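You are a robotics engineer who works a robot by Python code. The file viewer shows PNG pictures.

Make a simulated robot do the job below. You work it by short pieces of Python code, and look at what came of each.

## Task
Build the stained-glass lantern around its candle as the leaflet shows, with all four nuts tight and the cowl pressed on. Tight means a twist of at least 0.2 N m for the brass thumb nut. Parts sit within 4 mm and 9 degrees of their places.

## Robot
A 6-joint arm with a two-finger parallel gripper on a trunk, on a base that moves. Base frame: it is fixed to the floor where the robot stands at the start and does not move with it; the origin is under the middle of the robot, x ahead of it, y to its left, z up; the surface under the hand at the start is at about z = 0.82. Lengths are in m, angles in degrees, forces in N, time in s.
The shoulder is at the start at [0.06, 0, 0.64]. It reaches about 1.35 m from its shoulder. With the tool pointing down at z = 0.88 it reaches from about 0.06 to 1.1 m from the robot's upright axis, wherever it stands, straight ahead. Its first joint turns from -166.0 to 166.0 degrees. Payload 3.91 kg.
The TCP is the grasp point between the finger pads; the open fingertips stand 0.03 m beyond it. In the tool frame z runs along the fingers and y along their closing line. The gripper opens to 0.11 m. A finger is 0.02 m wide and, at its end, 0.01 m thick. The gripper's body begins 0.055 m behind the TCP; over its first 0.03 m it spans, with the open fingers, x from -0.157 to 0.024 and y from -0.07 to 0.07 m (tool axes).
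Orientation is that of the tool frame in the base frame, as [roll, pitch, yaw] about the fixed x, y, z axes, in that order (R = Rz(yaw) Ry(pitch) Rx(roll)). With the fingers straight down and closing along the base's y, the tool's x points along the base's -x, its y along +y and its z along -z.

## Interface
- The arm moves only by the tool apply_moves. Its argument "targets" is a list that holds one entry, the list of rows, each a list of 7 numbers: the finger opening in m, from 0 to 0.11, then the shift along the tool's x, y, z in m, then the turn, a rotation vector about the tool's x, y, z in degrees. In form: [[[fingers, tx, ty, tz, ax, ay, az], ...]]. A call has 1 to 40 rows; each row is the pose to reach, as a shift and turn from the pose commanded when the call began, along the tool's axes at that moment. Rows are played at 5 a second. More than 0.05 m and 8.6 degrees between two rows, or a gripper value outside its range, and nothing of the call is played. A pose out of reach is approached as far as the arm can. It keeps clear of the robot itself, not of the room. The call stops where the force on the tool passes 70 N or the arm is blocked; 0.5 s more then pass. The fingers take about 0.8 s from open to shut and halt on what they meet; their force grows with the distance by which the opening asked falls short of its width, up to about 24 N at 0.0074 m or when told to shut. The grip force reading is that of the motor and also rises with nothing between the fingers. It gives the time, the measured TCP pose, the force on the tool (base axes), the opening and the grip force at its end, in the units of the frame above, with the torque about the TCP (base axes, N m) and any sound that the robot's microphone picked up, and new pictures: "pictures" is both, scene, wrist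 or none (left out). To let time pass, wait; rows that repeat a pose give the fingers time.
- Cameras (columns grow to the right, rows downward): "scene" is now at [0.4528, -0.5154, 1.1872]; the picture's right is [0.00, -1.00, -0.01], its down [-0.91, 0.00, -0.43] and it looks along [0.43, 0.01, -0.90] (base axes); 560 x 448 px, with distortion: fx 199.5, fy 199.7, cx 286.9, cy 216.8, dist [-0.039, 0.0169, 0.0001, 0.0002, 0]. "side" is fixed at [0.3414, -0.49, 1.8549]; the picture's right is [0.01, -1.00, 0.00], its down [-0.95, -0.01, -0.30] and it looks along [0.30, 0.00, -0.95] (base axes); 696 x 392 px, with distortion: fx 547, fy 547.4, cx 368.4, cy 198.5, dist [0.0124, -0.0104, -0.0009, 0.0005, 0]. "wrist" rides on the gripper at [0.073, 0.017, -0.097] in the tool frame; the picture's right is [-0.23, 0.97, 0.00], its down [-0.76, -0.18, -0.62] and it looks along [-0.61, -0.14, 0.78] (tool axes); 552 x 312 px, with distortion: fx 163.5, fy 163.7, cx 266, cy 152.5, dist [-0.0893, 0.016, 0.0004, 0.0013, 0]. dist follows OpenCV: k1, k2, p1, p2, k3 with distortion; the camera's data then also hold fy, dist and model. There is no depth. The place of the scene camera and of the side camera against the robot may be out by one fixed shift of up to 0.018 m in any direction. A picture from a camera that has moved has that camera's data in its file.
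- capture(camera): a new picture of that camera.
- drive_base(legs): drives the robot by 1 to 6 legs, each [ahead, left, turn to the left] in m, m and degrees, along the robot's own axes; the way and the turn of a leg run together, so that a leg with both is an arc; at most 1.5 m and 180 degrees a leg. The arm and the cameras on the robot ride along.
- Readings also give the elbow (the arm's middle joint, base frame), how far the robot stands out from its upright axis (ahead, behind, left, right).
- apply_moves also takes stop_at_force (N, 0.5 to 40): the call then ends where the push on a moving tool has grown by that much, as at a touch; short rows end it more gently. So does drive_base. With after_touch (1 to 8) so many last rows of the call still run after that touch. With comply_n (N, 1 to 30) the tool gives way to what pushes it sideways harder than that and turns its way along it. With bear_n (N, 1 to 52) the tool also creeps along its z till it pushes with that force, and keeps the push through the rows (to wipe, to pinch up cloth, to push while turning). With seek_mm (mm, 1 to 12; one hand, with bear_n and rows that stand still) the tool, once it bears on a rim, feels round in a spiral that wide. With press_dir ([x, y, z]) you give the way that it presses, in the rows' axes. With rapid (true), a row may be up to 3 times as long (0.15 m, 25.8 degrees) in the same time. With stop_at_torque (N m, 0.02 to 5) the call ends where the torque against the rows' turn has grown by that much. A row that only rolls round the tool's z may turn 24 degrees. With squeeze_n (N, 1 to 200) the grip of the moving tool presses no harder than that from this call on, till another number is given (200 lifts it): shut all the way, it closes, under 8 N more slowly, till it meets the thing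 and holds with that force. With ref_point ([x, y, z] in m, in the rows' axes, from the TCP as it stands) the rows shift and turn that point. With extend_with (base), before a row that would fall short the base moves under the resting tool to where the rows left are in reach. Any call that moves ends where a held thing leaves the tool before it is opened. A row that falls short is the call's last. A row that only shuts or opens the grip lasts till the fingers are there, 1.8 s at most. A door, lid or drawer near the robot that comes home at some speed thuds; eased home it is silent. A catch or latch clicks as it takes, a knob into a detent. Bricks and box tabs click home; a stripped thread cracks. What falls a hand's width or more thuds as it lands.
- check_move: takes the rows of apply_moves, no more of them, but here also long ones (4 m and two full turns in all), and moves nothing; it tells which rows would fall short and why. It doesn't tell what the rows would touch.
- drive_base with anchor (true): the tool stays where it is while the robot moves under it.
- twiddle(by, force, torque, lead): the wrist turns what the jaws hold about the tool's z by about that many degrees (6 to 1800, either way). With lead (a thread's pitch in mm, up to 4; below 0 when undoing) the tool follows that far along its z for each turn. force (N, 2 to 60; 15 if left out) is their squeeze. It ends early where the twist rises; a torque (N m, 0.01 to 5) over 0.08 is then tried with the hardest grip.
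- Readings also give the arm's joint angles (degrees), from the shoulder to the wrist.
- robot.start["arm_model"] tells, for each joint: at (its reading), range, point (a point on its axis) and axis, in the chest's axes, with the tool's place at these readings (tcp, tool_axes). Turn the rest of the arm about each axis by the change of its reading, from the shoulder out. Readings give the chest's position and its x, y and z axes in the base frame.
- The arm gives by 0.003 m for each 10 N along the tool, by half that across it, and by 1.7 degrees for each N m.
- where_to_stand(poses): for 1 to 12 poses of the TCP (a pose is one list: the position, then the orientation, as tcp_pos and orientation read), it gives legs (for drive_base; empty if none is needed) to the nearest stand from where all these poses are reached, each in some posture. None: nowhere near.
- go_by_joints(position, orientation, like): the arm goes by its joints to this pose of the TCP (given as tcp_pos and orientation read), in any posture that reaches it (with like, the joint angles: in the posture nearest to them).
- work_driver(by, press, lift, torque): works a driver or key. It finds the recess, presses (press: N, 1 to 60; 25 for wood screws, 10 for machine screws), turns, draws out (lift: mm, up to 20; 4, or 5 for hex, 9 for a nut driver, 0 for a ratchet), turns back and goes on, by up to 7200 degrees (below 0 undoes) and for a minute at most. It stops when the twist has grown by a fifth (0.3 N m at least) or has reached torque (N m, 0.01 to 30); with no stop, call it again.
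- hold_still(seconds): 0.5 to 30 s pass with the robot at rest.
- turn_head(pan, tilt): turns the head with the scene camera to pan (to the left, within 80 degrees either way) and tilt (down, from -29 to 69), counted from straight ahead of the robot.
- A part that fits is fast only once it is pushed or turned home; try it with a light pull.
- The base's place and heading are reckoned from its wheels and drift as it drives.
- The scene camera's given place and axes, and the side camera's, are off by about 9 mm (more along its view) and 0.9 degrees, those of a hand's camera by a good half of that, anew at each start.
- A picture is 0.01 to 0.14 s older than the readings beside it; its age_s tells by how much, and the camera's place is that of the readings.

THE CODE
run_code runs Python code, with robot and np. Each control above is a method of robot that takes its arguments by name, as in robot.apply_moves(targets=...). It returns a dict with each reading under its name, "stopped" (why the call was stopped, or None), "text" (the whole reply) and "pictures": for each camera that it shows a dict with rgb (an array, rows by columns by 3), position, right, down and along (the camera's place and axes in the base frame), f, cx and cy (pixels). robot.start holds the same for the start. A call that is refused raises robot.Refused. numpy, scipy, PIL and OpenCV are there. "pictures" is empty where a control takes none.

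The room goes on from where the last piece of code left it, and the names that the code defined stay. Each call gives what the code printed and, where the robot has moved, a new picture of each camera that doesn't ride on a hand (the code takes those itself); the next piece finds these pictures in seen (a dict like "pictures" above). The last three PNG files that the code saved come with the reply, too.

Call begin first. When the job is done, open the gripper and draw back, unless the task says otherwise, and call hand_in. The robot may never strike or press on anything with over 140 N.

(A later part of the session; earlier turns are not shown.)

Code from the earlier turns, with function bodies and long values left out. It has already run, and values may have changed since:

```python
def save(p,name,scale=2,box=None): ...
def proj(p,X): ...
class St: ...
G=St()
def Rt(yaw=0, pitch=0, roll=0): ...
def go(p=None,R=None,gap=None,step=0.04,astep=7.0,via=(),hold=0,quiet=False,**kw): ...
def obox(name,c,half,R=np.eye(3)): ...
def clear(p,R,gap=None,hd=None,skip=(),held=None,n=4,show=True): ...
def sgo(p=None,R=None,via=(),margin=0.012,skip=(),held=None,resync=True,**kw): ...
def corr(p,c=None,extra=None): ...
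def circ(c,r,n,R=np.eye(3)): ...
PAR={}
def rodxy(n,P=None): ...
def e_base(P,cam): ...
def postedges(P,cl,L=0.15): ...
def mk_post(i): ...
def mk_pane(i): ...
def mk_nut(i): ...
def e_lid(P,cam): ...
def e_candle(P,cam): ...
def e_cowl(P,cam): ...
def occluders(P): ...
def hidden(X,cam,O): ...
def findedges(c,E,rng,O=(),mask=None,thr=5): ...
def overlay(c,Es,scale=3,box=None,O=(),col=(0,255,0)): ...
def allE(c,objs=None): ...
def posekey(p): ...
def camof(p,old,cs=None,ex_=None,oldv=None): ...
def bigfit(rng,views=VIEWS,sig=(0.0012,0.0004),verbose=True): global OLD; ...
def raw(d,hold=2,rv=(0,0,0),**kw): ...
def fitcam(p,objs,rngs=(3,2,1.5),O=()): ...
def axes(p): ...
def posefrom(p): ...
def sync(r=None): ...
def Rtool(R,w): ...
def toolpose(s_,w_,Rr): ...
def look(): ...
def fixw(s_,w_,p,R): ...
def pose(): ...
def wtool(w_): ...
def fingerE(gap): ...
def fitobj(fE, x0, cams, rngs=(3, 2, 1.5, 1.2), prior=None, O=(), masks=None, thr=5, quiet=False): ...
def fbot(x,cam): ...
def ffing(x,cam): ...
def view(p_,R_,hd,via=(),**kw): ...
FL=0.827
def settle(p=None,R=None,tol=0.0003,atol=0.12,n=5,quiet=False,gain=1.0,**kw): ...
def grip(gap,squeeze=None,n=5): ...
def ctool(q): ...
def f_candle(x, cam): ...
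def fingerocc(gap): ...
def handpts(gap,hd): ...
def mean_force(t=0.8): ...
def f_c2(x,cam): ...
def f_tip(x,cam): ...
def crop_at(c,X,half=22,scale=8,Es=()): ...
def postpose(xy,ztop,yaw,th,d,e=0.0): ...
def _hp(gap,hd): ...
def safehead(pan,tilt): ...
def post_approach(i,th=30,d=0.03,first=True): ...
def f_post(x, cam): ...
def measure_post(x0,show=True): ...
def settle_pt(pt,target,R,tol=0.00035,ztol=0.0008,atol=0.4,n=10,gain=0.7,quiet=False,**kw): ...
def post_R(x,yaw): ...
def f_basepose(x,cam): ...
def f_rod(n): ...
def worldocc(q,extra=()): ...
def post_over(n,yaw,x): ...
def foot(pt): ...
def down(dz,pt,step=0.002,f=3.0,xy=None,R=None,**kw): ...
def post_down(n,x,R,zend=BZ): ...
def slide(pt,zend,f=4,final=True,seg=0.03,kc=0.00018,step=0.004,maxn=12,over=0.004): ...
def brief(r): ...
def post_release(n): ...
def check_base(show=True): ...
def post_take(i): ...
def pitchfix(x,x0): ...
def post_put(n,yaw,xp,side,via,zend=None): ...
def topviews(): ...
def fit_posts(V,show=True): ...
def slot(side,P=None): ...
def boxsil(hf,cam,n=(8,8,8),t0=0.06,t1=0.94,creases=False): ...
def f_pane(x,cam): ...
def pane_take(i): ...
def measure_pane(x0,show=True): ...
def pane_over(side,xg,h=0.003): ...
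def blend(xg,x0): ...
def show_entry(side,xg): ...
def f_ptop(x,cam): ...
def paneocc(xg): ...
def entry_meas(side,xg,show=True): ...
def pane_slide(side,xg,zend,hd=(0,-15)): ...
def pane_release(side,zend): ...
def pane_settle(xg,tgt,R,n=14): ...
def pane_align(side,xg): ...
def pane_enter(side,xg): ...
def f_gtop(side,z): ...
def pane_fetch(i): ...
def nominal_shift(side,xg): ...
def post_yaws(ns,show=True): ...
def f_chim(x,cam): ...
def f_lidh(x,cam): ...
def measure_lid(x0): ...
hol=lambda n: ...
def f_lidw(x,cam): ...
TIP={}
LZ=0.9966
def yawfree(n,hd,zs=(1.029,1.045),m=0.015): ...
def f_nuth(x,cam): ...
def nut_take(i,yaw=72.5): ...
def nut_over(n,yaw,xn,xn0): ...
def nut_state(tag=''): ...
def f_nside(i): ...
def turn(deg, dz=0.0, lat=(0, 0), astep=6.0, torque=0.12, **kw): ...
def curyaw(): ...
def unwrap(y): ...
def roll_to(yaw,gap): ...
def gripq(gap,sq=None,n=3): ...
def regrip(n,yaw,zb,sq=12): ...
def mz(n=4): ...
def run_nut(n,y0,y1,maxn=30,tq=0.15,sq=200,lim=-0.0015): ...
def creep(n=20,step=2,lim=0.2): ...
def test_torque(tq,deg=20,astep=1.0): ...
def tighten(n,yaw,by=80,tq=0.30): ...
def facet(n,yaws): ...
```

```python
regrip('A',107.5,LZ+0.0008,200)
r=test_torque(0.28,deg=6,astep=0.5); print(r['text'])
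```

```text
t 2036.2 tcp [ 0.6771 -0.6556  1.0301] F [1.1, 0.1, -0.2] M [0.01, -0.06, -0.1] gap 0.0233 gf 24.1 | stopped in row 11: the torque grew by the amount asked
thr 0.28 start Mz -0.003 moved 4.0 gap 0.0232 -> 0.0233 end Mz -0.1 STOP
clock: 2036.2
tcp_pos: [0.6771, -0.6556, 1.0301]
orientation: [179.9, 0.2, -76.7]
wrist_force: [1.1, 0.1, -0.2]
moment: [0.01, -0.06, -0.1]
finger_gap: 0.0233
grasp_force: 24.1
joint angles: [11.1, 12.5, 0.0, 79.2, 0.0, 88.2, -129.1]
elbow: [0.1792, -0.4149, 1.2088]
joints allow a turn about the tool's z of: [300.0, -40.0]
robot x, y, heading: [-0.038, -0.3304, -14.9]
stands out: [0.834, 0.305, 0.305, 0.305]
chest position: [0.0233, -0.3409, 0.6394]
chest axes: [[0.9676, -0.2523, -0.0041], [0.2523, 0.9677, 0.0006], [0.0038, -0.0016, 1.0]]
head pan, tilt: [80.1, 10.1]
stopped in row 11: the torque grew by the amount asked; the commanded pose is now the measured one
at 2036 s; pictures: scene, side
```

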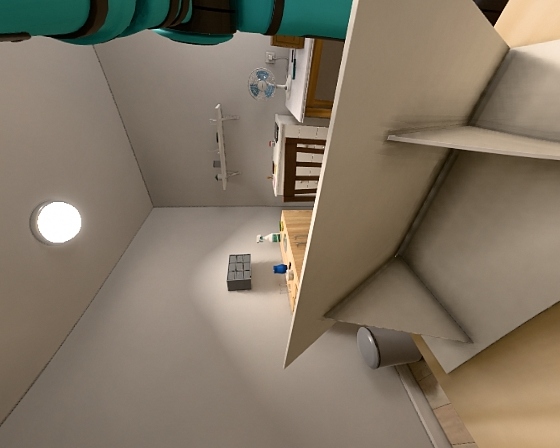

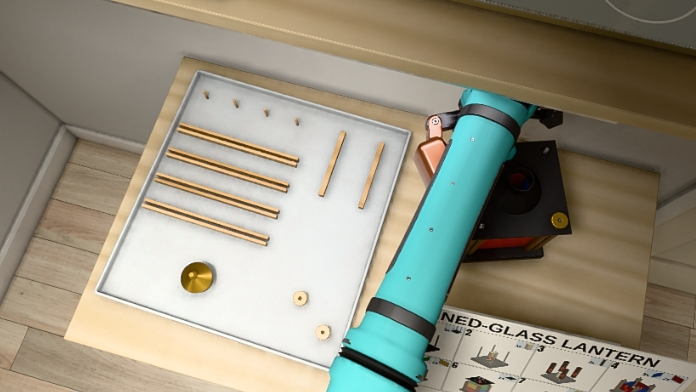

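```python
gripq(0.036,None,4)
obox('nutA',[*TIP['A'],LZ+0.0068],[0.0125,0.0125,0.0068])
sync(); go(G.p+[0,0,0.025],step=0.006,quiet=True)
G.last=robot.hold_still(seconds=0.5); s_,w_=look(); cW=corr(w_)
E=[circ([*TIP['A'],LZ+0.013],0.0127,36),circ([*TIP['A'],1.0103],0.003,12)]
save(crop_at(cW,np.array([[*TIP['A'],LZ+0.01]]),half=28,scale=12,Es=E),'l2.png',1)
sgo([G.p[0],G.p[1],1.09],quiet=True,margin=0.008)
sgo((0.60,-0.45,1.09),Rt(60),quiet=True)
xn,xn0=nut_take(2,72.5)
```

```text
settled 10 [ 0.23 -0.5  -0.31] ang [ 0.1   0.24 -0.05]
t 2063.6 tcp [ 0.4648 -0.3618  0.8597] F [-0.8, 0.4, 1.0] M [-0.03, 0.02, 0.01] gap 0.0237 gf 6.3 | 
t 2064.3 tcp [ 0.4648 -0.3616  0.8597] F [0.0, -1.0, 0.6] M [-0.02, 0.0, -0.02] gap 0.0231 gf 23.5 | 
n [32] med 0.15 x [-0.0006 -0.      0.0197 -0.001 ] sd [0.0002 0.0002 0.0004 0.003 ]
expected [-0.0003  0.      0.0197 -0.0012]
at 2068 s; pictures: scene, side, l2.png, l1.png
```

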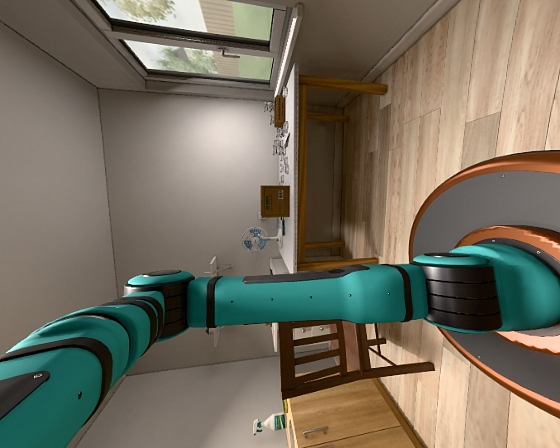

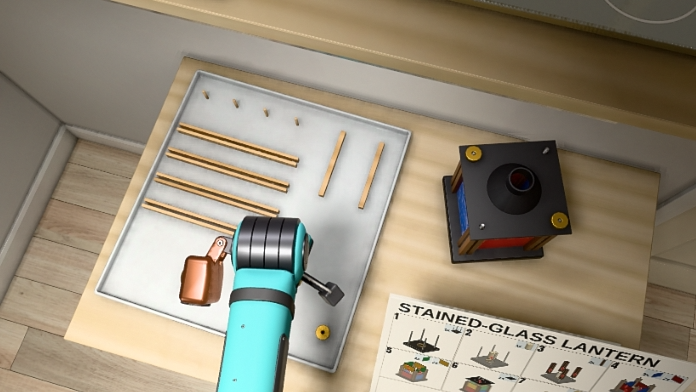

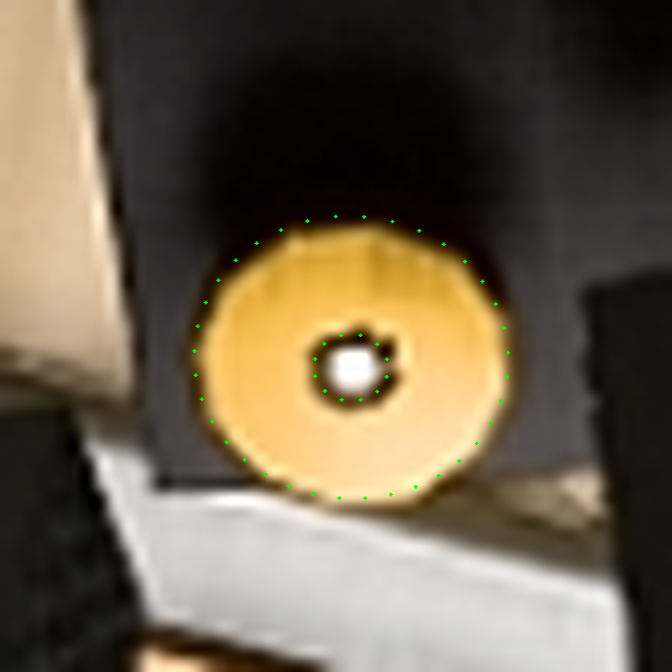

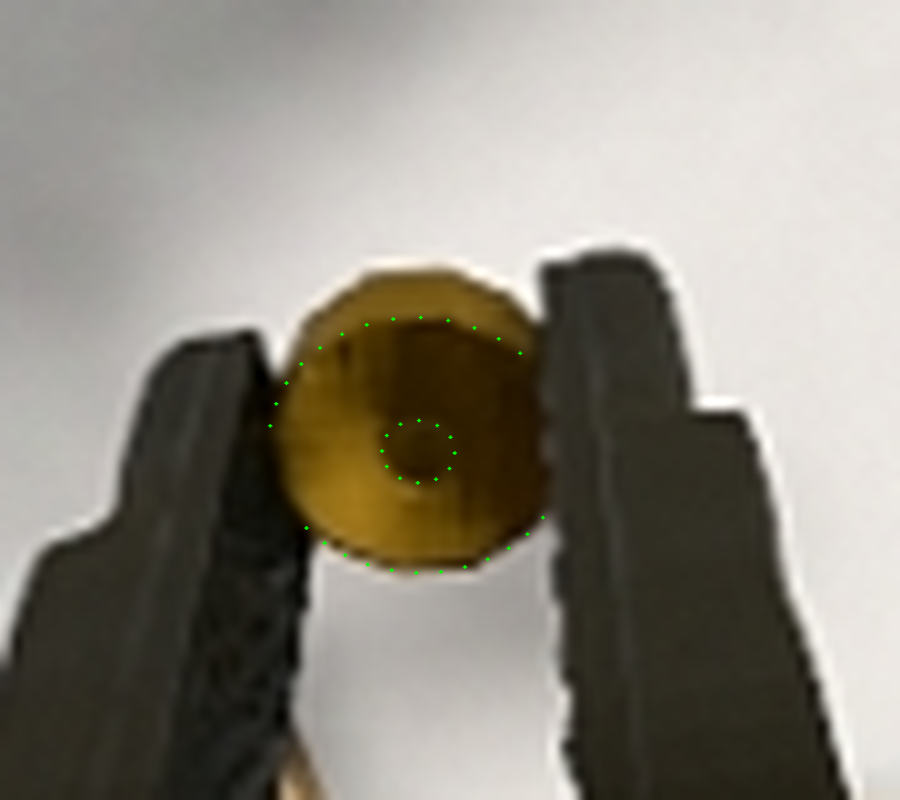

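```python
for y in range(-10,141,10):
    o=[x for x in clear([*TIP['B'],1.029],Rt(y),gap=0.038,show=False) if x[1]!='fingers']; print(y,o[:2])
G.n='B'; nut_over('B',120,xn,xn0)
nut_state('over')
```

```text
-10 [(-0.0173, 'head', 'wall'), (0.0491, 'body', 'chim')]
0 [(-0.0072, 'head', 'wall'), (0.0465, 'body', 'chim')]
10 [(0.0063, 'head', 'wall'), (0.0435, 'body', 'chim')]
20 [(0.0158, 'head', 'wall'), (0.0427, 'body', 'chim')]
30 [(0.0243, 'head', 'wall'), (0.0427, 'body', 'chim')]
40 [(0.0353, 'head', 'wall'), (0.0383, 'body', 'wall')]
50 [(0.0358, 'body', 'wall'), (0.0427, 'body', 'chim')]
60 [(0.0355, 'body', 'wall'), (0.0427, 'body', 'chim')]
70 [(0.0374, 'body', 'wall'), (0.0427, 'body', 'chim')]
80 [(0.0376, 'body', 'wall'), (0.0427, 'body', 'chim')]
90 [(0.0355, 'body', 'wall'), (0.0442, 'body', 'chim')]
100 [(0.0357, 'body', 'wall'), (0.0473, 'body', 'chim')]
110 [(0.0382, 'body', 'wall'), (0.0498, 'body', 'chim')]
120 [(0.0377, 'wcam', 'wall'), (0.0427, 'body', 'wall')]
130 [(0.0244, 'wcam', 'wall'), (0.0494, 'body', 'wall')]
140 [(0.0138, 'wcam', 'wall'), (0.0512, 'wcam', 'switch')]
settled 1 [-0.29 -0.06  0.62] ang [ 0.26 -0.15 -0.2 ]
over yaw 119.8 nut bottom-tip mm 4.64 xy [-0.27 -0.17] dF [0.1 0.1 0.2] M [0.01, -0.01, 0.0] gap 0.0231
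at 2080 s; pictures: scene, side
```

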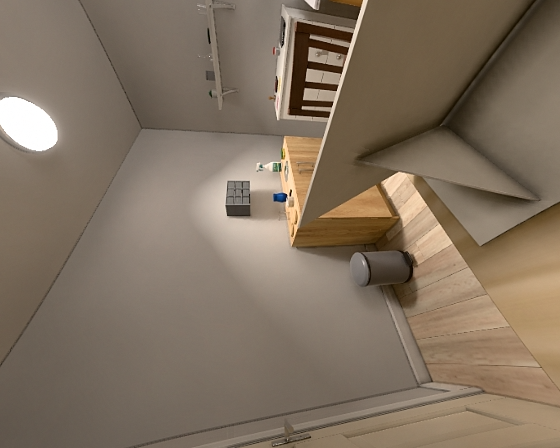

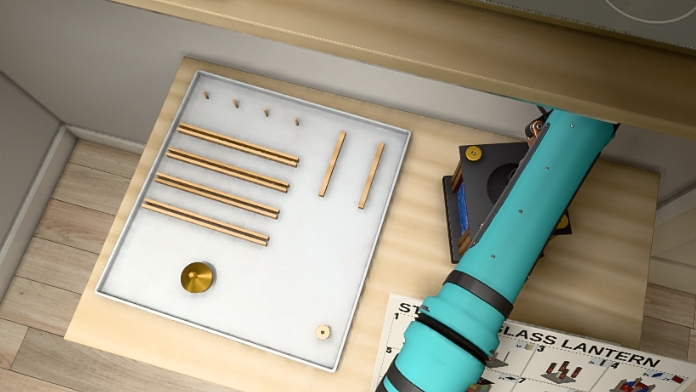

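```python
r=go(G.p+[0,0,-0.008],step=0.0007,stop_at_force=3); nut_state('a')
if not r['stopped']:
    r=go(G.p+[0,0,-0.007],step=0.0007,stop_at_force=3); nut_state('b')
```

```text
t 2082.5 tcp [ 0.6837 -0.7749  1.0395] F [0.4, 0.9, -0.3] M [-0.02, 0.0, 0.01] gap 0.0231 gf 23.6 | 
a yaw 119.8 nut bottom-tip mm -3.95 xy [ 0.14 -0.24] dF [ 0.1 -0.   0.1] M [0.01, 0.02, -0.01] gap 0.0231
t 2085.3 tcp [ 0.6848 -0.7746  1.0354] F [-0.3, 3.3, -0.9] M [0.01, 0.01, 0.01] gap 0.0231 gf 23.4 | stopped in row 8: the force on the tool changed by as much as was asked
b yaw 119.8 nut bottom-tip mm -8.33 xy [-0.24 -0.46] dF [-0.5  2.6 -0.2] M [0.02, 0.01, 0.0] gap 0.0231
at 2086 s; pictures: scene, side
```

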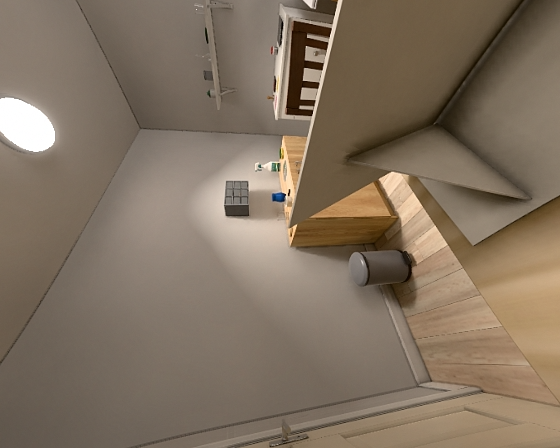

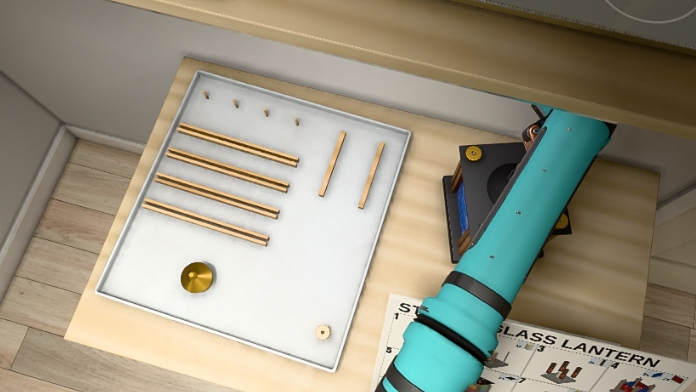

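```python
r=turn(90,dz=0.001*90/360,lat=(0,0.0003),astep=6,torque=0.2); nut_state('t1')
G.turned=90.; G.zb=foot(G.nb)[2]
r=go(G.p+[0,0,0.0015],step=0.0004,stop_at_force=3); nut_state('pull')
```

```text
t1 yaw 30.0 nut bottom-tip mm -8.60 xy [ 0.2  -0.22] dF [ 2.6 -0.4 -0.8] M [-0.03, -0.02, 0.0] gap 0.0231
t 2091.2 tcp [ 0.6847 -0.7745  1.0352] F [-0.2, 1.0, -1.7] M [-0.06, -0.02, 0.02] gap 0.0231 gf 23.3 | 
pull yaw 30.0 nut bottom-tip mm -8.58 xy [ 0.23 -0.19] dF [-1.2  2.  -1.2] M [-0.04, 0.01, 0.02] gap 0.0231
at 2092 s; pictures: scene, side
```

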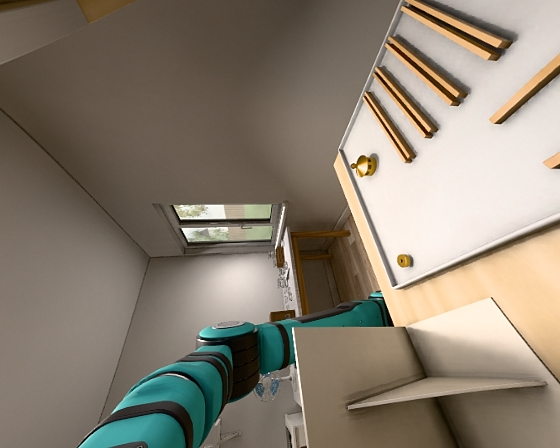

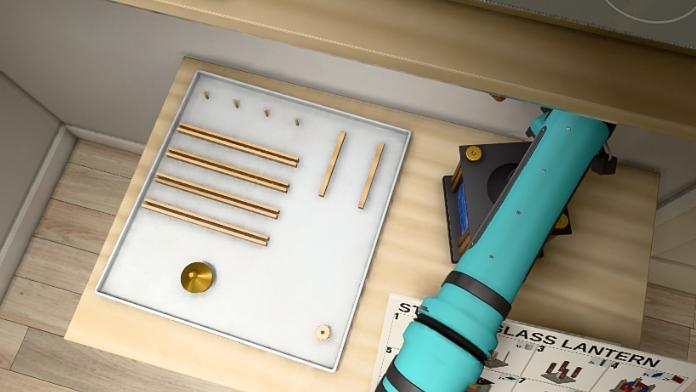

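```python
TIP['B']=np.array(TIP['B'])+[0.0001,0.0]
done=run_nut('B',120,30,maxn=18,tq=0.2); print(done)
```

```text
k0 turned 180 est gap 4.85 yaw 30.3 nut bottom-tip mm -9.08 xy [ 0.29 -0.29] dF [-1.3  3.   0.1] M [-0.06, -0.04, 0.03] gap 0.0234
k1 turned 270 est gap 4.60 yaw 29.8 nut bottom-tip mm -8.75 xy [ 0.63 -0.24] dF [6.2 0.9 0.1] M [-0.06, -0.03, 0.04] gap 0.0233
k2 turned 360 est gap 4.35 yaw 29.7 nut bottom-tip mm -9.63 xy [ 0.08 -0.32] dF [ 1.4 -2.6  1.5] M [-0.09, 0.04, 0.04] gap 0.0232
k3 turned 450 est gap 4.10 yaw 30.0 nut bottom-tip mm -9.63 xy [0.42 0.12] dF [ 2.8 -1.1  1.7] M [-0.02, -0.02, 0.03] gap 0.0233
k4 turned 540 est gap 3.85 yaw 30.1 nut bottom-tip mm -10.02 xy [0.97 0.19] dF [ 6.1 -6.1  0.1] M [-0.08, -0.04, 0.05] gap 0.023
k5 turned 630 est gap 3.60 yaw 30.1 nut bottom-tip mm -9.81 xy [0.86 0.12] dF [ 9.4 -4.  -0.3] M [-0.1, -0.13, 0.04] gap 0.0233
k6 turned 720 est gap 3.35 yaw 29.8 nut bottom-tip mm -10.30 xy [0.94 0.09] dF [ 5.9 -5.8  1.9] M [-0.04, -0.03, 0.0] gap 0.0234
k7 turned 810 est gap 3.10 yaw 30.0 nut bottom-tip mm -10.31 xy [1.36 0.2 ] dF [ 2.9 -1.6  1.8] M [-0.01, 0.02, 0.02] gap 0.0235
k8 turned 899 est gap 2.85 yaw 30.1 nut bottom-tip mm -10.74 xy [1.24 0.14] dF [ 9.6 -4.3 -0.2] M [0.01, -0.11, 0.02] gap 0.0231
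k9 turned 989 est gap 2.60 yaw 30.2 nut bottom-tip mm -10.99 xy [1.31 0.04] dF [ 9.5 -3.6  0.3] M [-0.02, -0.13, 0.02] gap 0.0234
k10 turned 1079 est gap 2.35 yaw 30.1 nut bottom-tip mm -11.57 xy [1.45 0.15] dF [11.1 -3.1 -0.2] M [-0.08, -0.14, 0.05] gap 0.0233
k11 turned 1169 est gap 2.10 yaw 30.0 nut bottom-tip mm -11.84 xy [1.16 0.07] dF [ 9.4 -3.4 -0.4] M [0.01, -0.13, 0.01] gap 0.023
k12 turned 1259 est gap 1.85 yaw 29.7 nut bottom-tip mm -11.38 xy [1.01 0.02] dF [ 3.8 -1.4 -0.2] M [-0.06, -0.02, 0.04] gap 0.0232
k13 turned 1349 est gap 1.60 yaw 30.3 nut bottom-tip mm -11.87 xy [1.18 0.11] dF [6.  0.2 0. ] M [0.0, -0.01, -0.02] gap 0.0234
k14 turned 1439 est gap 1.35 yaw 30.0 nut bottom-tip mm -11.82 xy [ 1.23 -0.07] dF [ 2.  -1.8  0.2] M [0.0, -0.05, 0.02] gap 0.0234
t 2295.5 tcp [ 0.6833 -0.7752  1.0307] F [3.1, 0.2, 0.7] M [-0.02, -0.03, -0.14] gap 0.0233 gf 23.8 | stopped in row 23: the torque grew by the amount asked
k15 turned 1523 est gap 1.12 yaw 36.9 nut bottom-tip mm -12.22 xy [ 1.09 -0.18] dF [ 2.2 -0.8  0.3] M [-0.02, -0.07, -0.07] gap 0.0233
True
at 2296 s; pictures: scene, side
```

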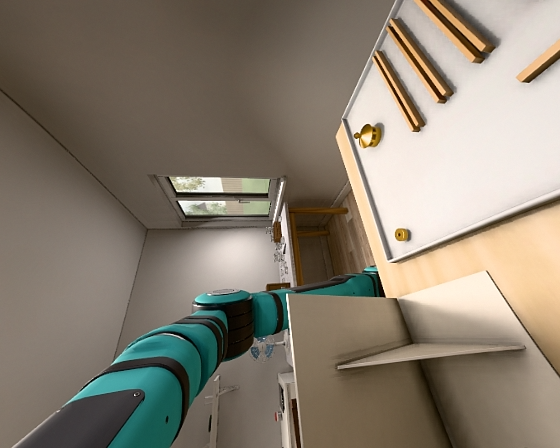

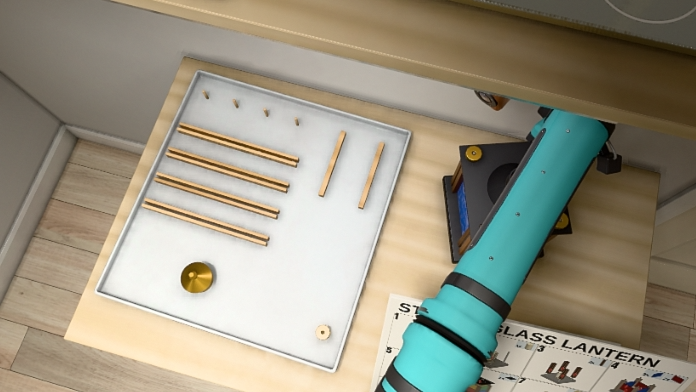

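```python
TIP['B']=np.array(TIP['B'])+[0.0007,-0.0001]
r=tighten('B',82,45)
sync(); y=curyaw()
r=tighten('B',(y-60)%45+60,45)
```

```text
t 2309.5 yaw 81.8 -> 36.7 ['fingers rolled: 45.0', 'strokes: 1']
t 2331.3 yaw 81.6 -> 59.4 ['fingers rolled: 6.0', 'strokes: 2', 'stopped: the twist at the wrist rose to the torque asked for']
at 2331 s; pictures: scene, side
```

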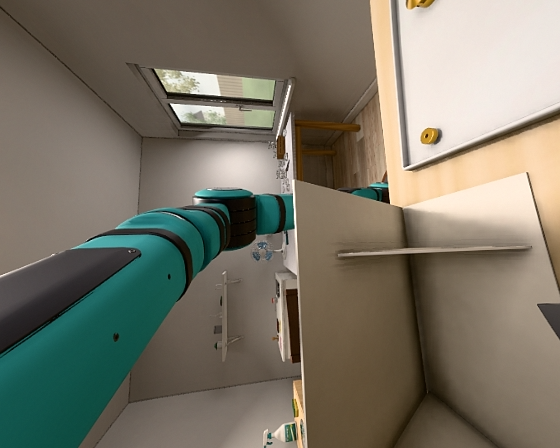

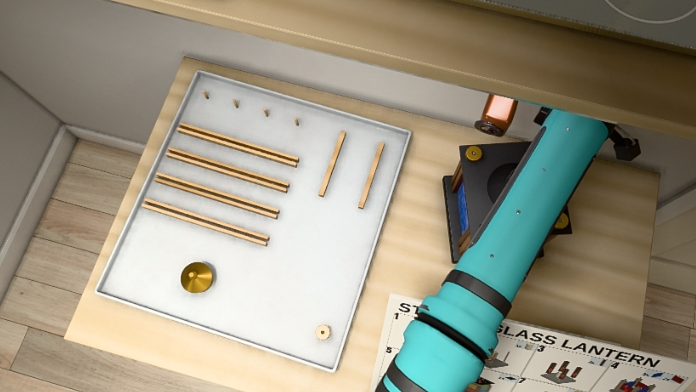

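```python
def finish(n,lo,maxn=4):
    for k in range(maxn):
        sync(); y=(curyaw()-lo)%45+lo
        r=tighten(n,y,45); sync()
        if y-curyaw()<9 and 'rose to the torque' in r['text']: break
    sync(); y=(curyaw()-lo)%45+lo
    regrip(n,y,LZ+0.0008,200)
    return test_torque(0.28,deg=6,astep=0.5)
r=finish('B',75)
```

```text
t 2349.1 yaw 104.3 -> 97.2 ['fingers rolled: 0.0', 'strokes: 2', 'stopped: the twist at the wrist rose to the torque asked for']
t 2360.8 tcp [ 0.685  -0.7755  1.0312] F [-1.4, 0.6, 0.3] M [-0.04, -0.02, -0.06] gap 0.0235 gf 24.1 | stopped in row 11: the torque grew by the amount asked
thr 0.28 start Mz -0.027 moved 4.2 gap 0.0235 -> 0.0235 end Mz -0.06 STOP
at 2361 s; pictures: scene, side
```

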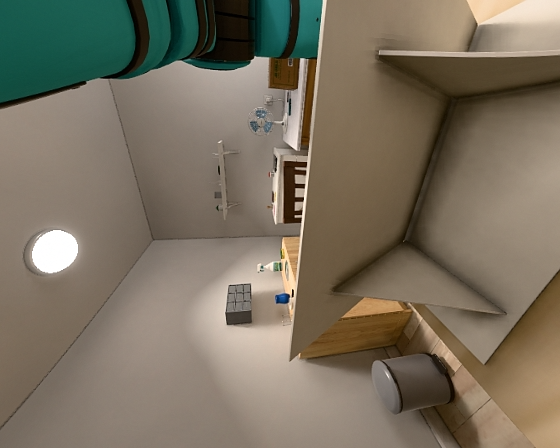

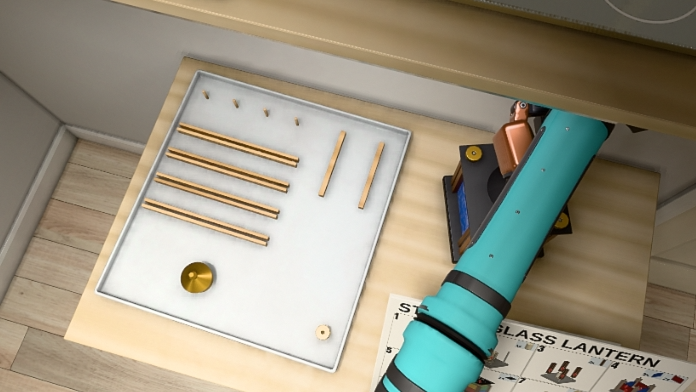

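```python
gripq(0.036,None,4)
obox('nutB',[*TIP['B'],LZ+0.0068],[0.0125,0.0125,0.0068])
sync(); go(G.p+[0,0,0.025],step=0.006,quiet=True)
G.last=robot.hold_still(seconds=0.5); s_,w_=look(); cW=corr(w_)
E=[circ([*TIP['B'],LZ+0.013],0.0127,36),circ([*TIP['B'],1.0103],0.003,12)]
ims=[crop_at(cW,np.array([[*TIP['B'],LZ+0.01]]),half=24,scale=10,Es=E)]
sgo([G.p[0],G.p[1],1.09],quiet=True,margin=0.008)
VC=[]
for yaw in (70,-20):
    sgo([*TIP['C'],1.09],Rt(yaw),quiet=True); sgo([*TIP['C'],1.055],quiet=True,margin=0.008)
    G.last=robot.hold_still(seconds=0.7); s_,w_=look(); cW=corr(w_); VC.append(cW)
    E=[circ([*TIP['C'],1.0103],0.003,12),circ([*TIP['C'],LZ],0.0035,12)]
    ims.append(crop_at(cW,np.array([[*TIP['C'],LZ+0.01]]),half=12,scale=20,Es=E))
    sgo([*TIP['C'],1.09],quiet=True,margin=0.008)
save(np.hstack(ims),'l1.png',1); print(TIP, G.last['robot x, y, heading'])
```

```text
{'A': array([ 0.6765, -0.6552]), 'B': array([ 0.6847, -0.7749]), 'C': array([ 0.5564, -0.6629]), 'D': array([ 0.5644, -0.7826])} [-0.0381, -0.3304, -14.9]
at 2374 s; pictures: scene, side, l1.png
```

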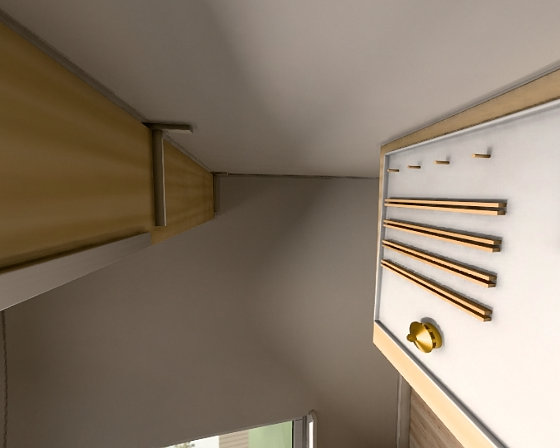

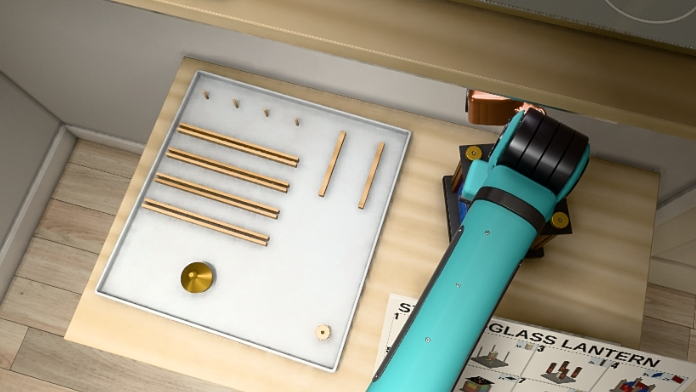

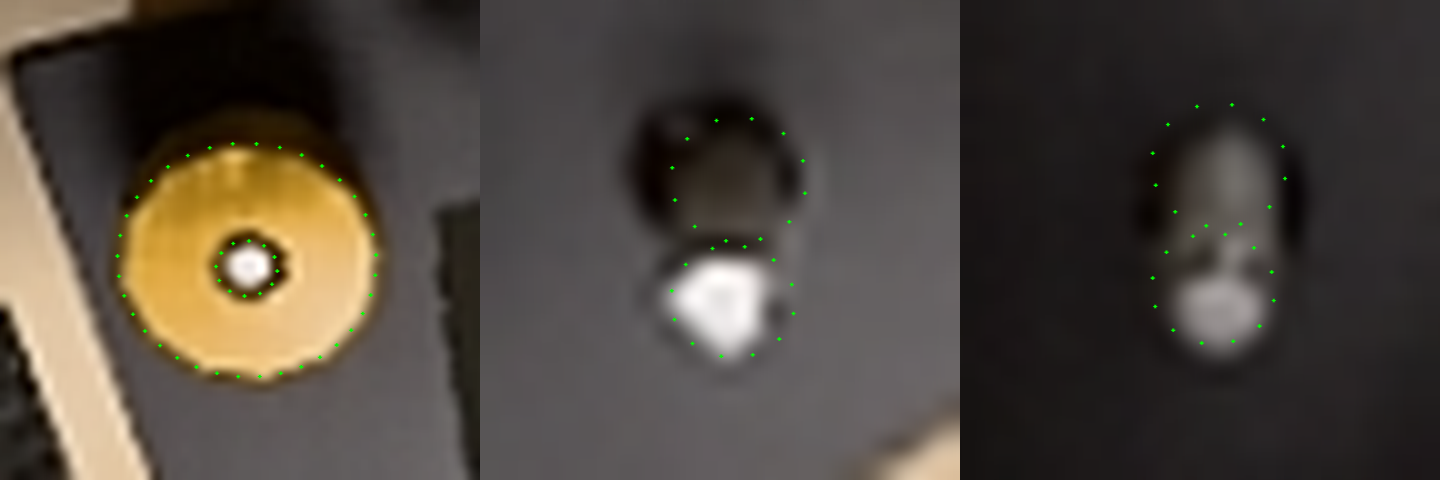

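```python
from scipy.optimize import least_squares
X0=np.array([*TIP['C'],1.0103]); U=[]
for c,(px,py) in zip(VC,[(240,303),(260,313)]):
    u=proj(c,np.array([[*TIP['C'],LZ+0.01]]))[0]; b=np.array([int(u[0]-12),int(u[1]-12)])
    U.append(b+(np.array([px,py])+0.5)/20-0.5)
s=least_squares(lambda X:np.concatenate([proj(c,X[None])[0]-u for c,u in zip(VC,U)]),X0,x_scale=1e-3); print((s.x-X0)*1000,s.fun)
s=least_squares(lambda X:np.concatenate([proj(c,np.array([[X[0],X[1],1.0103]]))[0]-u for c,u in zip(VC,U)]),X0[:2],x_scale=1e-3); print((s.x-X0[:2])*1000,s.fun)
TT={k:np.array(v) for k,v in TIP.items()}
print('C from parallelogram',TT['A']+TT['D']-TT['B'], [np.linalg.norm(TT[a]-TT[b]).round(4) for a,b in ('AB','BD','DC','CA')])
```

```text
[ 0.7568 -0.3365  0.3997] [-0.2365  0.2445 -0.2181 -0.2632]
[ 0.8881 -0.3172] [-0.3265  0.1361 -0.118  -0.366 ]
C from parallelogram [ 0.5562 -0.6628] [np.float64(0.1201), np.float64(0.1205), np.float64(0.12), np.float64(0.1204)]
at 2374 s; pictures: none, as the robot has not moved
```

```python
TIP['C']=np.array(TIP['C'])+[0.0007,-0.0003]
c=np.array([PAR['n3x'],PAR['n3y']])
for y in (27.5,50,72.5,95,117.5): print(y,clear([*c,FL+0.033],Rt(y),gap=0.037,skip=[('fingers','nut3'),('fingers','table')],show=False)[:3])
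print([ (y,round(min(x[0] for x in clear([*TIP['C'],1.029],Rt(y),gap=0.038,show=False) if x[1]!='fingers'),3)) for y in range(-200,141,20)])
```

```text
27.5 [(0.0283, 'wrist', 'easel'), (0.0369, 'body', 'easel'), (0.0519, 'forearm', 'easel')]
50 [(0.0209, 'wcam', 'easel'), (0.0283, 'wrist', 'easel'), (0.0425, 'body', 'easel')]
72.5 [(-0.0029, 'wcam', 'easel'), (0.0283, 'wrist', 'easel'), (0.0519, 'forearm', 'easel')]
95 [(-0.0035, 'wcam', 'easel'), (0.0283, 'wrist', 'easel'), (0.0469, 'body', 'easel')]
117.5 [(0.0207, 'wcam', 'easel'), (0.0283, 'wrist', 'easel'), (0.033, 'body', 'easel')]
[(-200, 0.018), (-180, 0.035), (-160, 0.043), (-140, 0.043), (-120, 0.043), (-100, 0.043), (-80, 0.047), (-60, 0.052), (-40, 0.053), (-20, 0.051), (0, 0.046), (20, 0.043), (40, 0.043), (60, 0.043), (80, 0.023), (100, 0.008), (120, 0.008), (140, 0.008)]
at 2374 s; pictures: none, as the robot has not moved
```

```python
sgo((0.60,-0.45,1.09),Rt(27.5),quiet=True)
xn,xn0=nut_take(3,27.5)
```

```text
settled 7 [-0.05  0.28 -0.31] ang [ 0.11 -0.18 -0.06]
t 2395.4 tcp [ 0.4068 -0.4052  0.8599] F [-1.0, 0.2, 1.6] M [0.01, 0.02, 0.0] gap 0.0252 gf 6.9 | 
t 2396.1 tcp [ 0.4076 -0.4054  0.8599] F [0.6, -0.3, -0.1] M [0.0, -0.04, -0.01] gap 0.0244 gf 23.0 | 
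n [37] med 0.27 x [-0.0001  0.0004  0.0196 -0.0001] sd [0.0002 0.0002 0.0004 0.003 ]
expected [0.0006 0.     0.0196 0.0001]
at 2399 s; pictures: scene, side, l1.png
```

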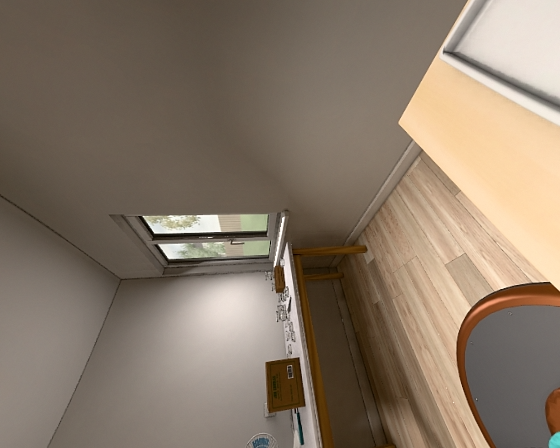

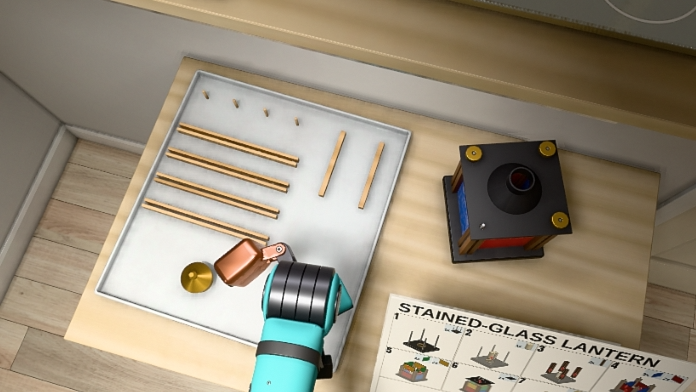

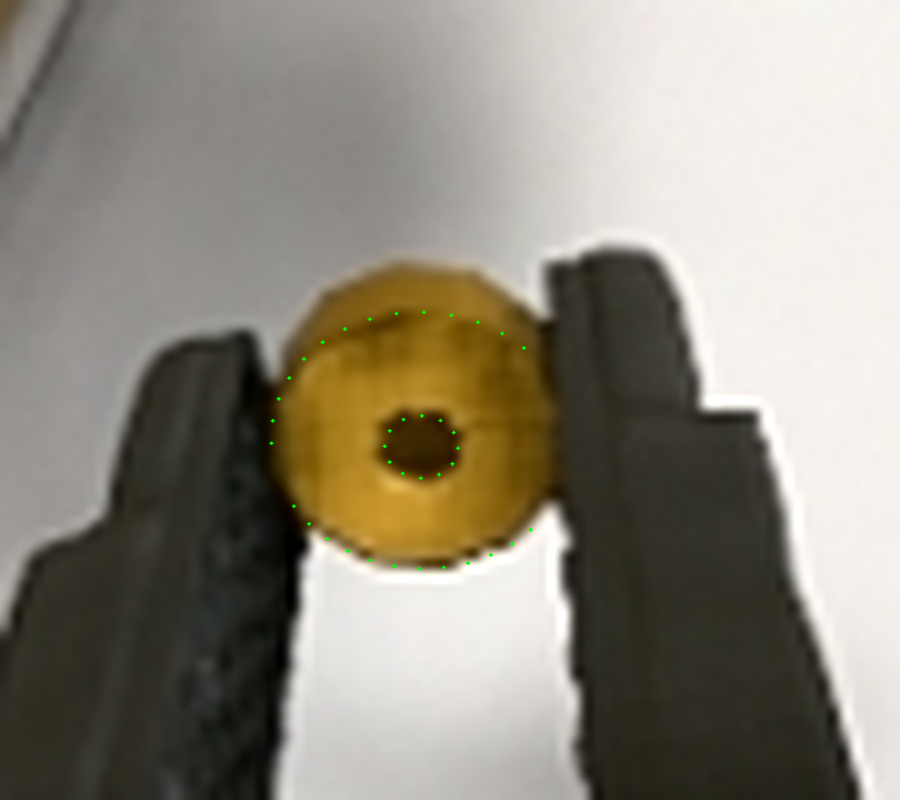

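```python
xn0[0]=0.0; G.n='C'; nut_over('C',45,xn,xn0)
nut_state('over')
r=go(G.p+[0,0,-0.008],step=0.0007,stop_at_force=3); nut_state('a')
if not r['stopped']:
    r=go(G.p+[0,0,-0.007],step=0.0007,stop_at_force=3); nut_state('b')
```

```text
settled 3 [0.04 0.15 0.02] ang [0.12 0.02 0.07]
over yaw 45.1 nut bottom-tip mm 4.12 xy [0.04 0.15] dF [0.1 0.3 0. ] M [0.01, -0.01, 0.0] gap 0.0244
t 2414.1 tcp [ 0.5569 -0.6626  1.0401] F [0.4, -0.2, -0.7] M [0.0, 0.02, 0.03] gap 0.0244 gf 23.0 | 
a yaw 45.0 nut bottom-tip mm -3.89 xy [-0.08  0.4 ] dF [0.2 0.4 0.2] M [0.0, 0.0, 0.0] gap 0.0244
t 2416.8 tcp [ 0.5568 -0.6641  1.0343] F [2.0, -1.4, 0.2] M [-0.02, -0.03, -0.01] gap 0.0242 gf 22.6 | stopped in row 7: the force on the tool changed by as much as was asked
b yaw 45.0 nut bottom-tip mm -8.13 xy [-0.13  0.11] dF [ 2.7 -1.5  0.4] M [-0.01, 0.01, -0.02] gap 0.0242
at 2418 s; pictures: scene, side
```

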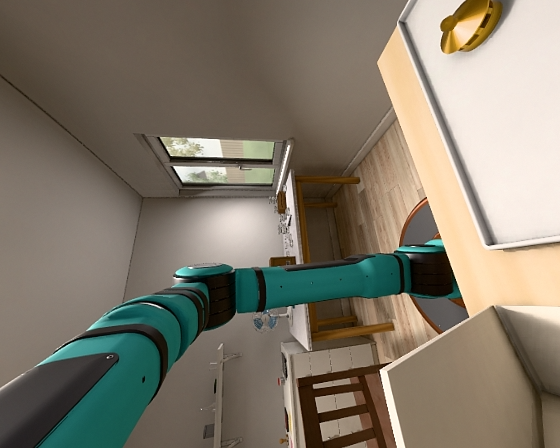

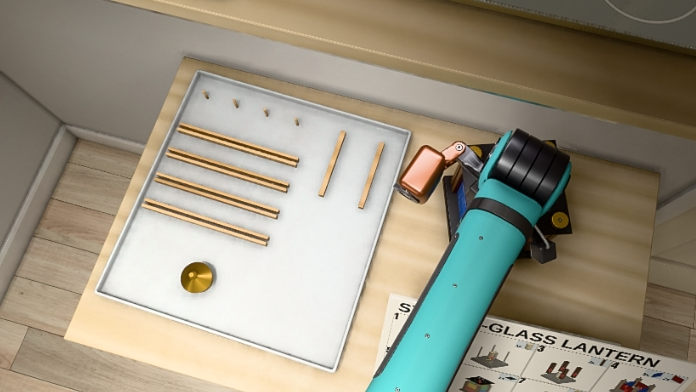

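```python
r=turn(135,dz=0.001*135/360,lat=(0.0003,-0.0002),astep=6,torque=0.2); nut_state('t1')
G.turned=135.; G.zb=foot(G.nb)[2]
r=go(G.p+[0,0,0.0015],step=0.0004,stop_at_force=3); nut_state('pull')
if foot(G.nb)[2]-G.zb<0.0005:
    done=run_nut('C',45,-90,maxn=3,tq=0.2); print(done)
```

```text
t1 yaw -90.2 nut bottom-tip mm -8.52 xy [ 0.4  -0.67] dF [ 0.5 -3.2 -0.8] M [-0.04, -0.08, 0.04] gap 0.0231
t 2424.7 tcp [ 0.5561 -0.6635  1.0338] F [-3.7, -3.1, 1.1] M [-0.06, -0.02, -0.02] gap 0.0231 gf 19.8 | stopped in row 4: the force on the tool changed by as much as was asked
pull yaw -90.2 nut bottom-tip mm -8.48 xy [ 0.4  -0.62] dF [-3.8 -2.7  1.6] M [-0.05, -0.04, -0.03] gap 0.0231
k0 turned 270 est gap 4.81 yaw -89.7 nut bottom-tip mm -9.03 xy [-0.11 -0.7 ] dF [ 0.8 -0.7  1. ] M [-0.01, 0.02, 0.01] gap 0.0233
k1 turned 405 est gap 4.43 yaw -89.9 nut bottom-tip mm -9.48 xy [ 0.21 -0.68] dF [-3.4 -0.2  0.5] M [0.02, 0.01, 0.02] gap 0.0234
k2 turned 540 est gap 4.06 yaw -90.2 nut bottom-tip mm -10.06 xy [-0.01 -0.67] dF [ 1.7 -3.6  0.8] M [-0.04, -0.05, 0.03] gap 0.0231
None
at 2461 s; pictures: scene, side
```

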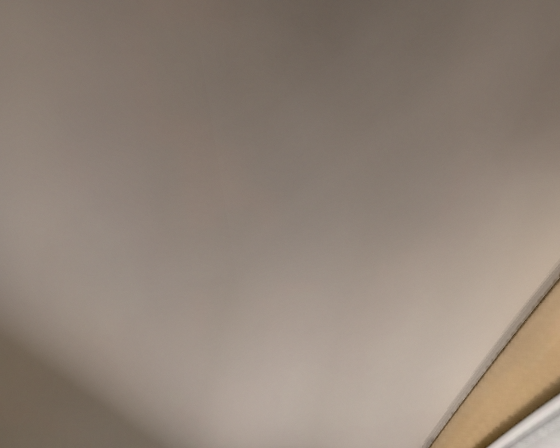

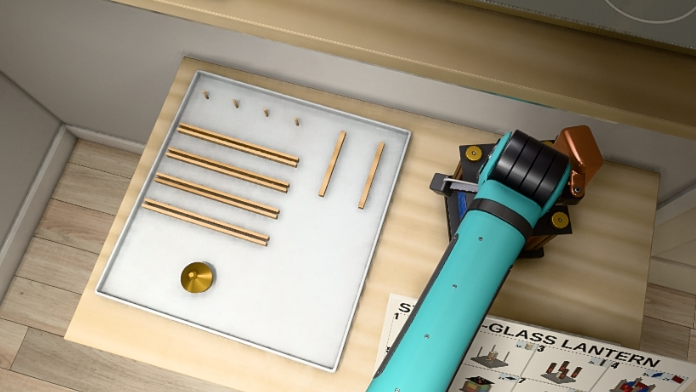

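```python
TIP['C']=np.array(TIP['C'])+[0.0,-0.0004]
done=run_nut('C',45,-90,maxn=9,tq=0.2); print(done)
```

```text
k0 turned 675 est gap 3.68 yaw -90.2 nut bottom-tip mm -10.43 xy [ 0.26 -0.13] dF [-1.6 -3.   0.4] M [-0.05, -0.01, 0.02] gap 0.0231
k1 turned 810 est gap 3.31 yaw -89.8 nut bottom-tip mm -10.18 xy [ 0.16 -0.24] dF [ 2.  -0.5  0.9] M [-0.05, -0.05, 0.03] gap 0.0235
k2 turned 945 est gap 2.94 yaw -90.1 nut bottom-tip mm -10.85 xy [0.3  0.16] dF [ 1.5  0.8 -0.1] M [-0.07, -0.06, 0.0] gap 0.0234
k3 turned 1080 est gap 2.56 yaw -90.3 nut bottom-tip mm -11.06 xy [0.29 0.01] dF [-4.   1.   0.4] M [-0.07, -0.02, 0.03] gap 0.0231
k4 turned 1215 est gap 2.18 yaw -90.0 nut bottom-tip mm -11.06 xy [ 0.27 -0.04] dF [-4.1 -0.1  1. ] M [0.01, -0.04, 0.02] gap 0.023
k5 turned 1350 est gap 1.81 yaw -90.2 nut bottom-tip mm -12.54 xy [0.22 0.04] dF [-2.4 -2.6 -0.2] M [-0.04, -0.05, 0.02] gap 0.0234
k6 turned 1485 est gap 1.43 yaw -90.1 nut bottom-tip mm -12.59 xy [ 0.08 -0.35] dF [ 2.5 -3.2  0.3] M [-0.05, -0.09, 0.07] gap 0.0232
t 2570.8 tcp [ 0.5569 -0.6631  1.03  ] F [1.0, -0.4, 1.6] M [-0.01, -0.03, -0.18] gap 0.0231 gf 23.9 | stopped in row 11: the torque grew by the amount asked
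k7 turned 1524 est gap 1.33 yaw 6.3 nut bottom-tip mm -12.62 xy [-0.11  0.28] dF [ 1.7 -0.3  0.5] M [-0.01, -0.03, -0.05] gap 0.0231
True
at 2572 s; pictures: scene, side
```

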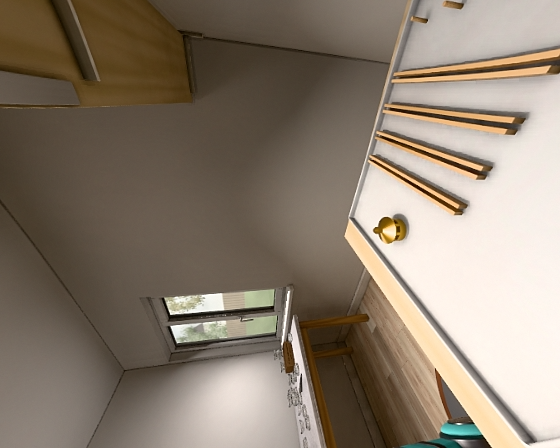

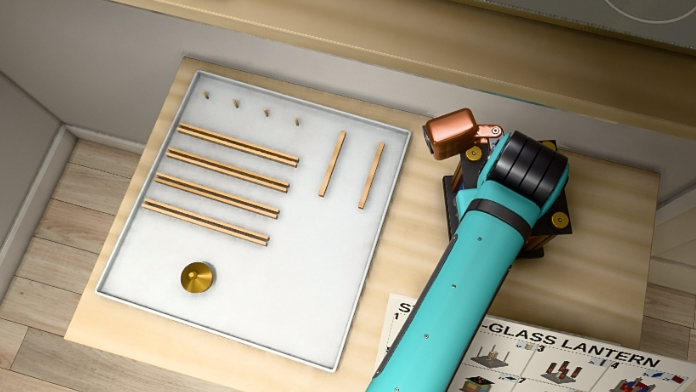

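```python
r=finish('C',-30,maxn=6)
```

```text
t 2582.0 yaw 6.3 -> -38.8 ['fingers rolled: 45.0', 'strokes: 1']
t 2594.4 yaw 6.1 -> -1.9 ['fingers rolled: 0.0', 'strokes: 2', 'stopped: the twist at the wrist rose to the torque asked for']
thr 0.28 start Mz -0.037 moved 5.4 gap 0.0234 -> 0.0234 end Mz 0.1 no stop
at 2610 s; pictures: scene, side
```

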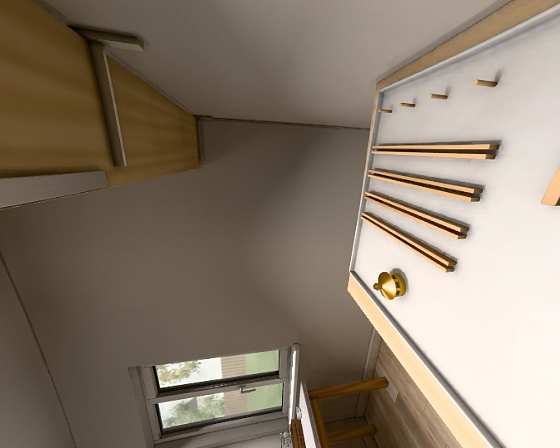

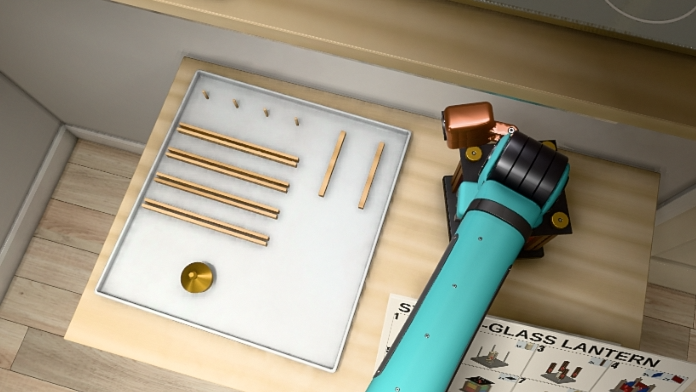

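```python
def slow(n,tq=0.30,lo=-30,deg=20):
    sync(); y=curyaw()
    if lo is not None: y=(y-lo)%45+lo
    regrip(n,y,LZ+0.0008,200)
    return test_torque(tq,deg=deg,astep=0.5)
for k in range(3):
    r=slow('C',0.30)
    if r['stopped']: break
```

```text
t 2619.7 tcp [ 0.5562 -0.6633  1.0303] F [0.5, 3.1, 0.7] M [0.01, -0.01, -0.04] gap 0.0234 gf 24.0 | stopped in row 7: the torque grew by the amount asked
thr 0.3 start Mz -0.013 moved 2.7 gap 0.0233 -> 0.0234 end Mz -0.04 STOP
at 2620 s; pictures: scene, side
```

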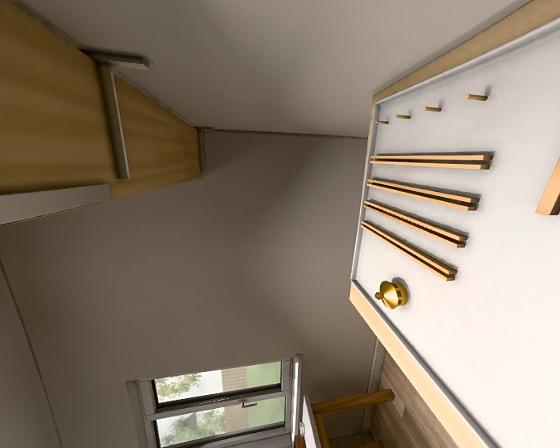

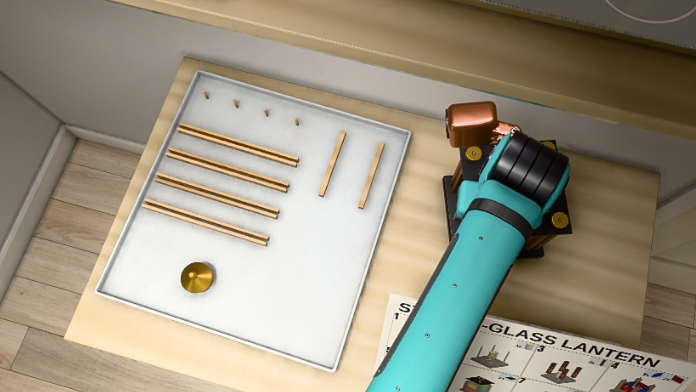

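```python
for k in range(4):
    r=slow('C',0.35)
    if r['stopped']: break
print(r['text'])
```

```text
t 2640.4 tcp [ 0.5575 -0.6636  1.0311] F [-1.7, -0.8, 0.5] M [-0.01, -0.02, -0.03] gap 0.0235 gf 23.8 | stopped in row 16: the torque grew by the amount asked
thr 0.35 start Mz 0.017 moved 7.0 gap 0.0235 -> 0.0235 end Mz -0.03 STOP
clock: 2640.4
tcp_pos: [0.5575, -0.6636, 1.0311]
orientation: [-180.0, -0.1, 163.3]
wrist_force: [-1.7, -0.8, 0.5]
moment: [-0.01, -0.02, -0.03]
finger_gap: 0.0235
grasp_force: 23.8
joint angles: [16.4, 2.6, 0.0, 91.4, -0.2, 85.9, -14.4]
elbow: [0.0847, -0.3789, 1.2313]
joints allow a turn about the tool's z of: [180.0, -150.0]
robot x, y, heading: [-0.0381, -0.3304, -14.9]
stands out: [0.782, 0.305, 0.305, 0.305]
chest position: [0.0228, -0.3417, 0.6394]
chest axes: [[0.9676, -0.2524, -0.0031], [0.2524, 0.9676, 0.0008], [0.0028, -0.0015, 1.0]]
head pan, tilt: [80.1, 10.1]
stopped in row 16: the torque grew by the amount asked; the commanded pose is now the measured one
at 2640 s; pictures: scene, side
```

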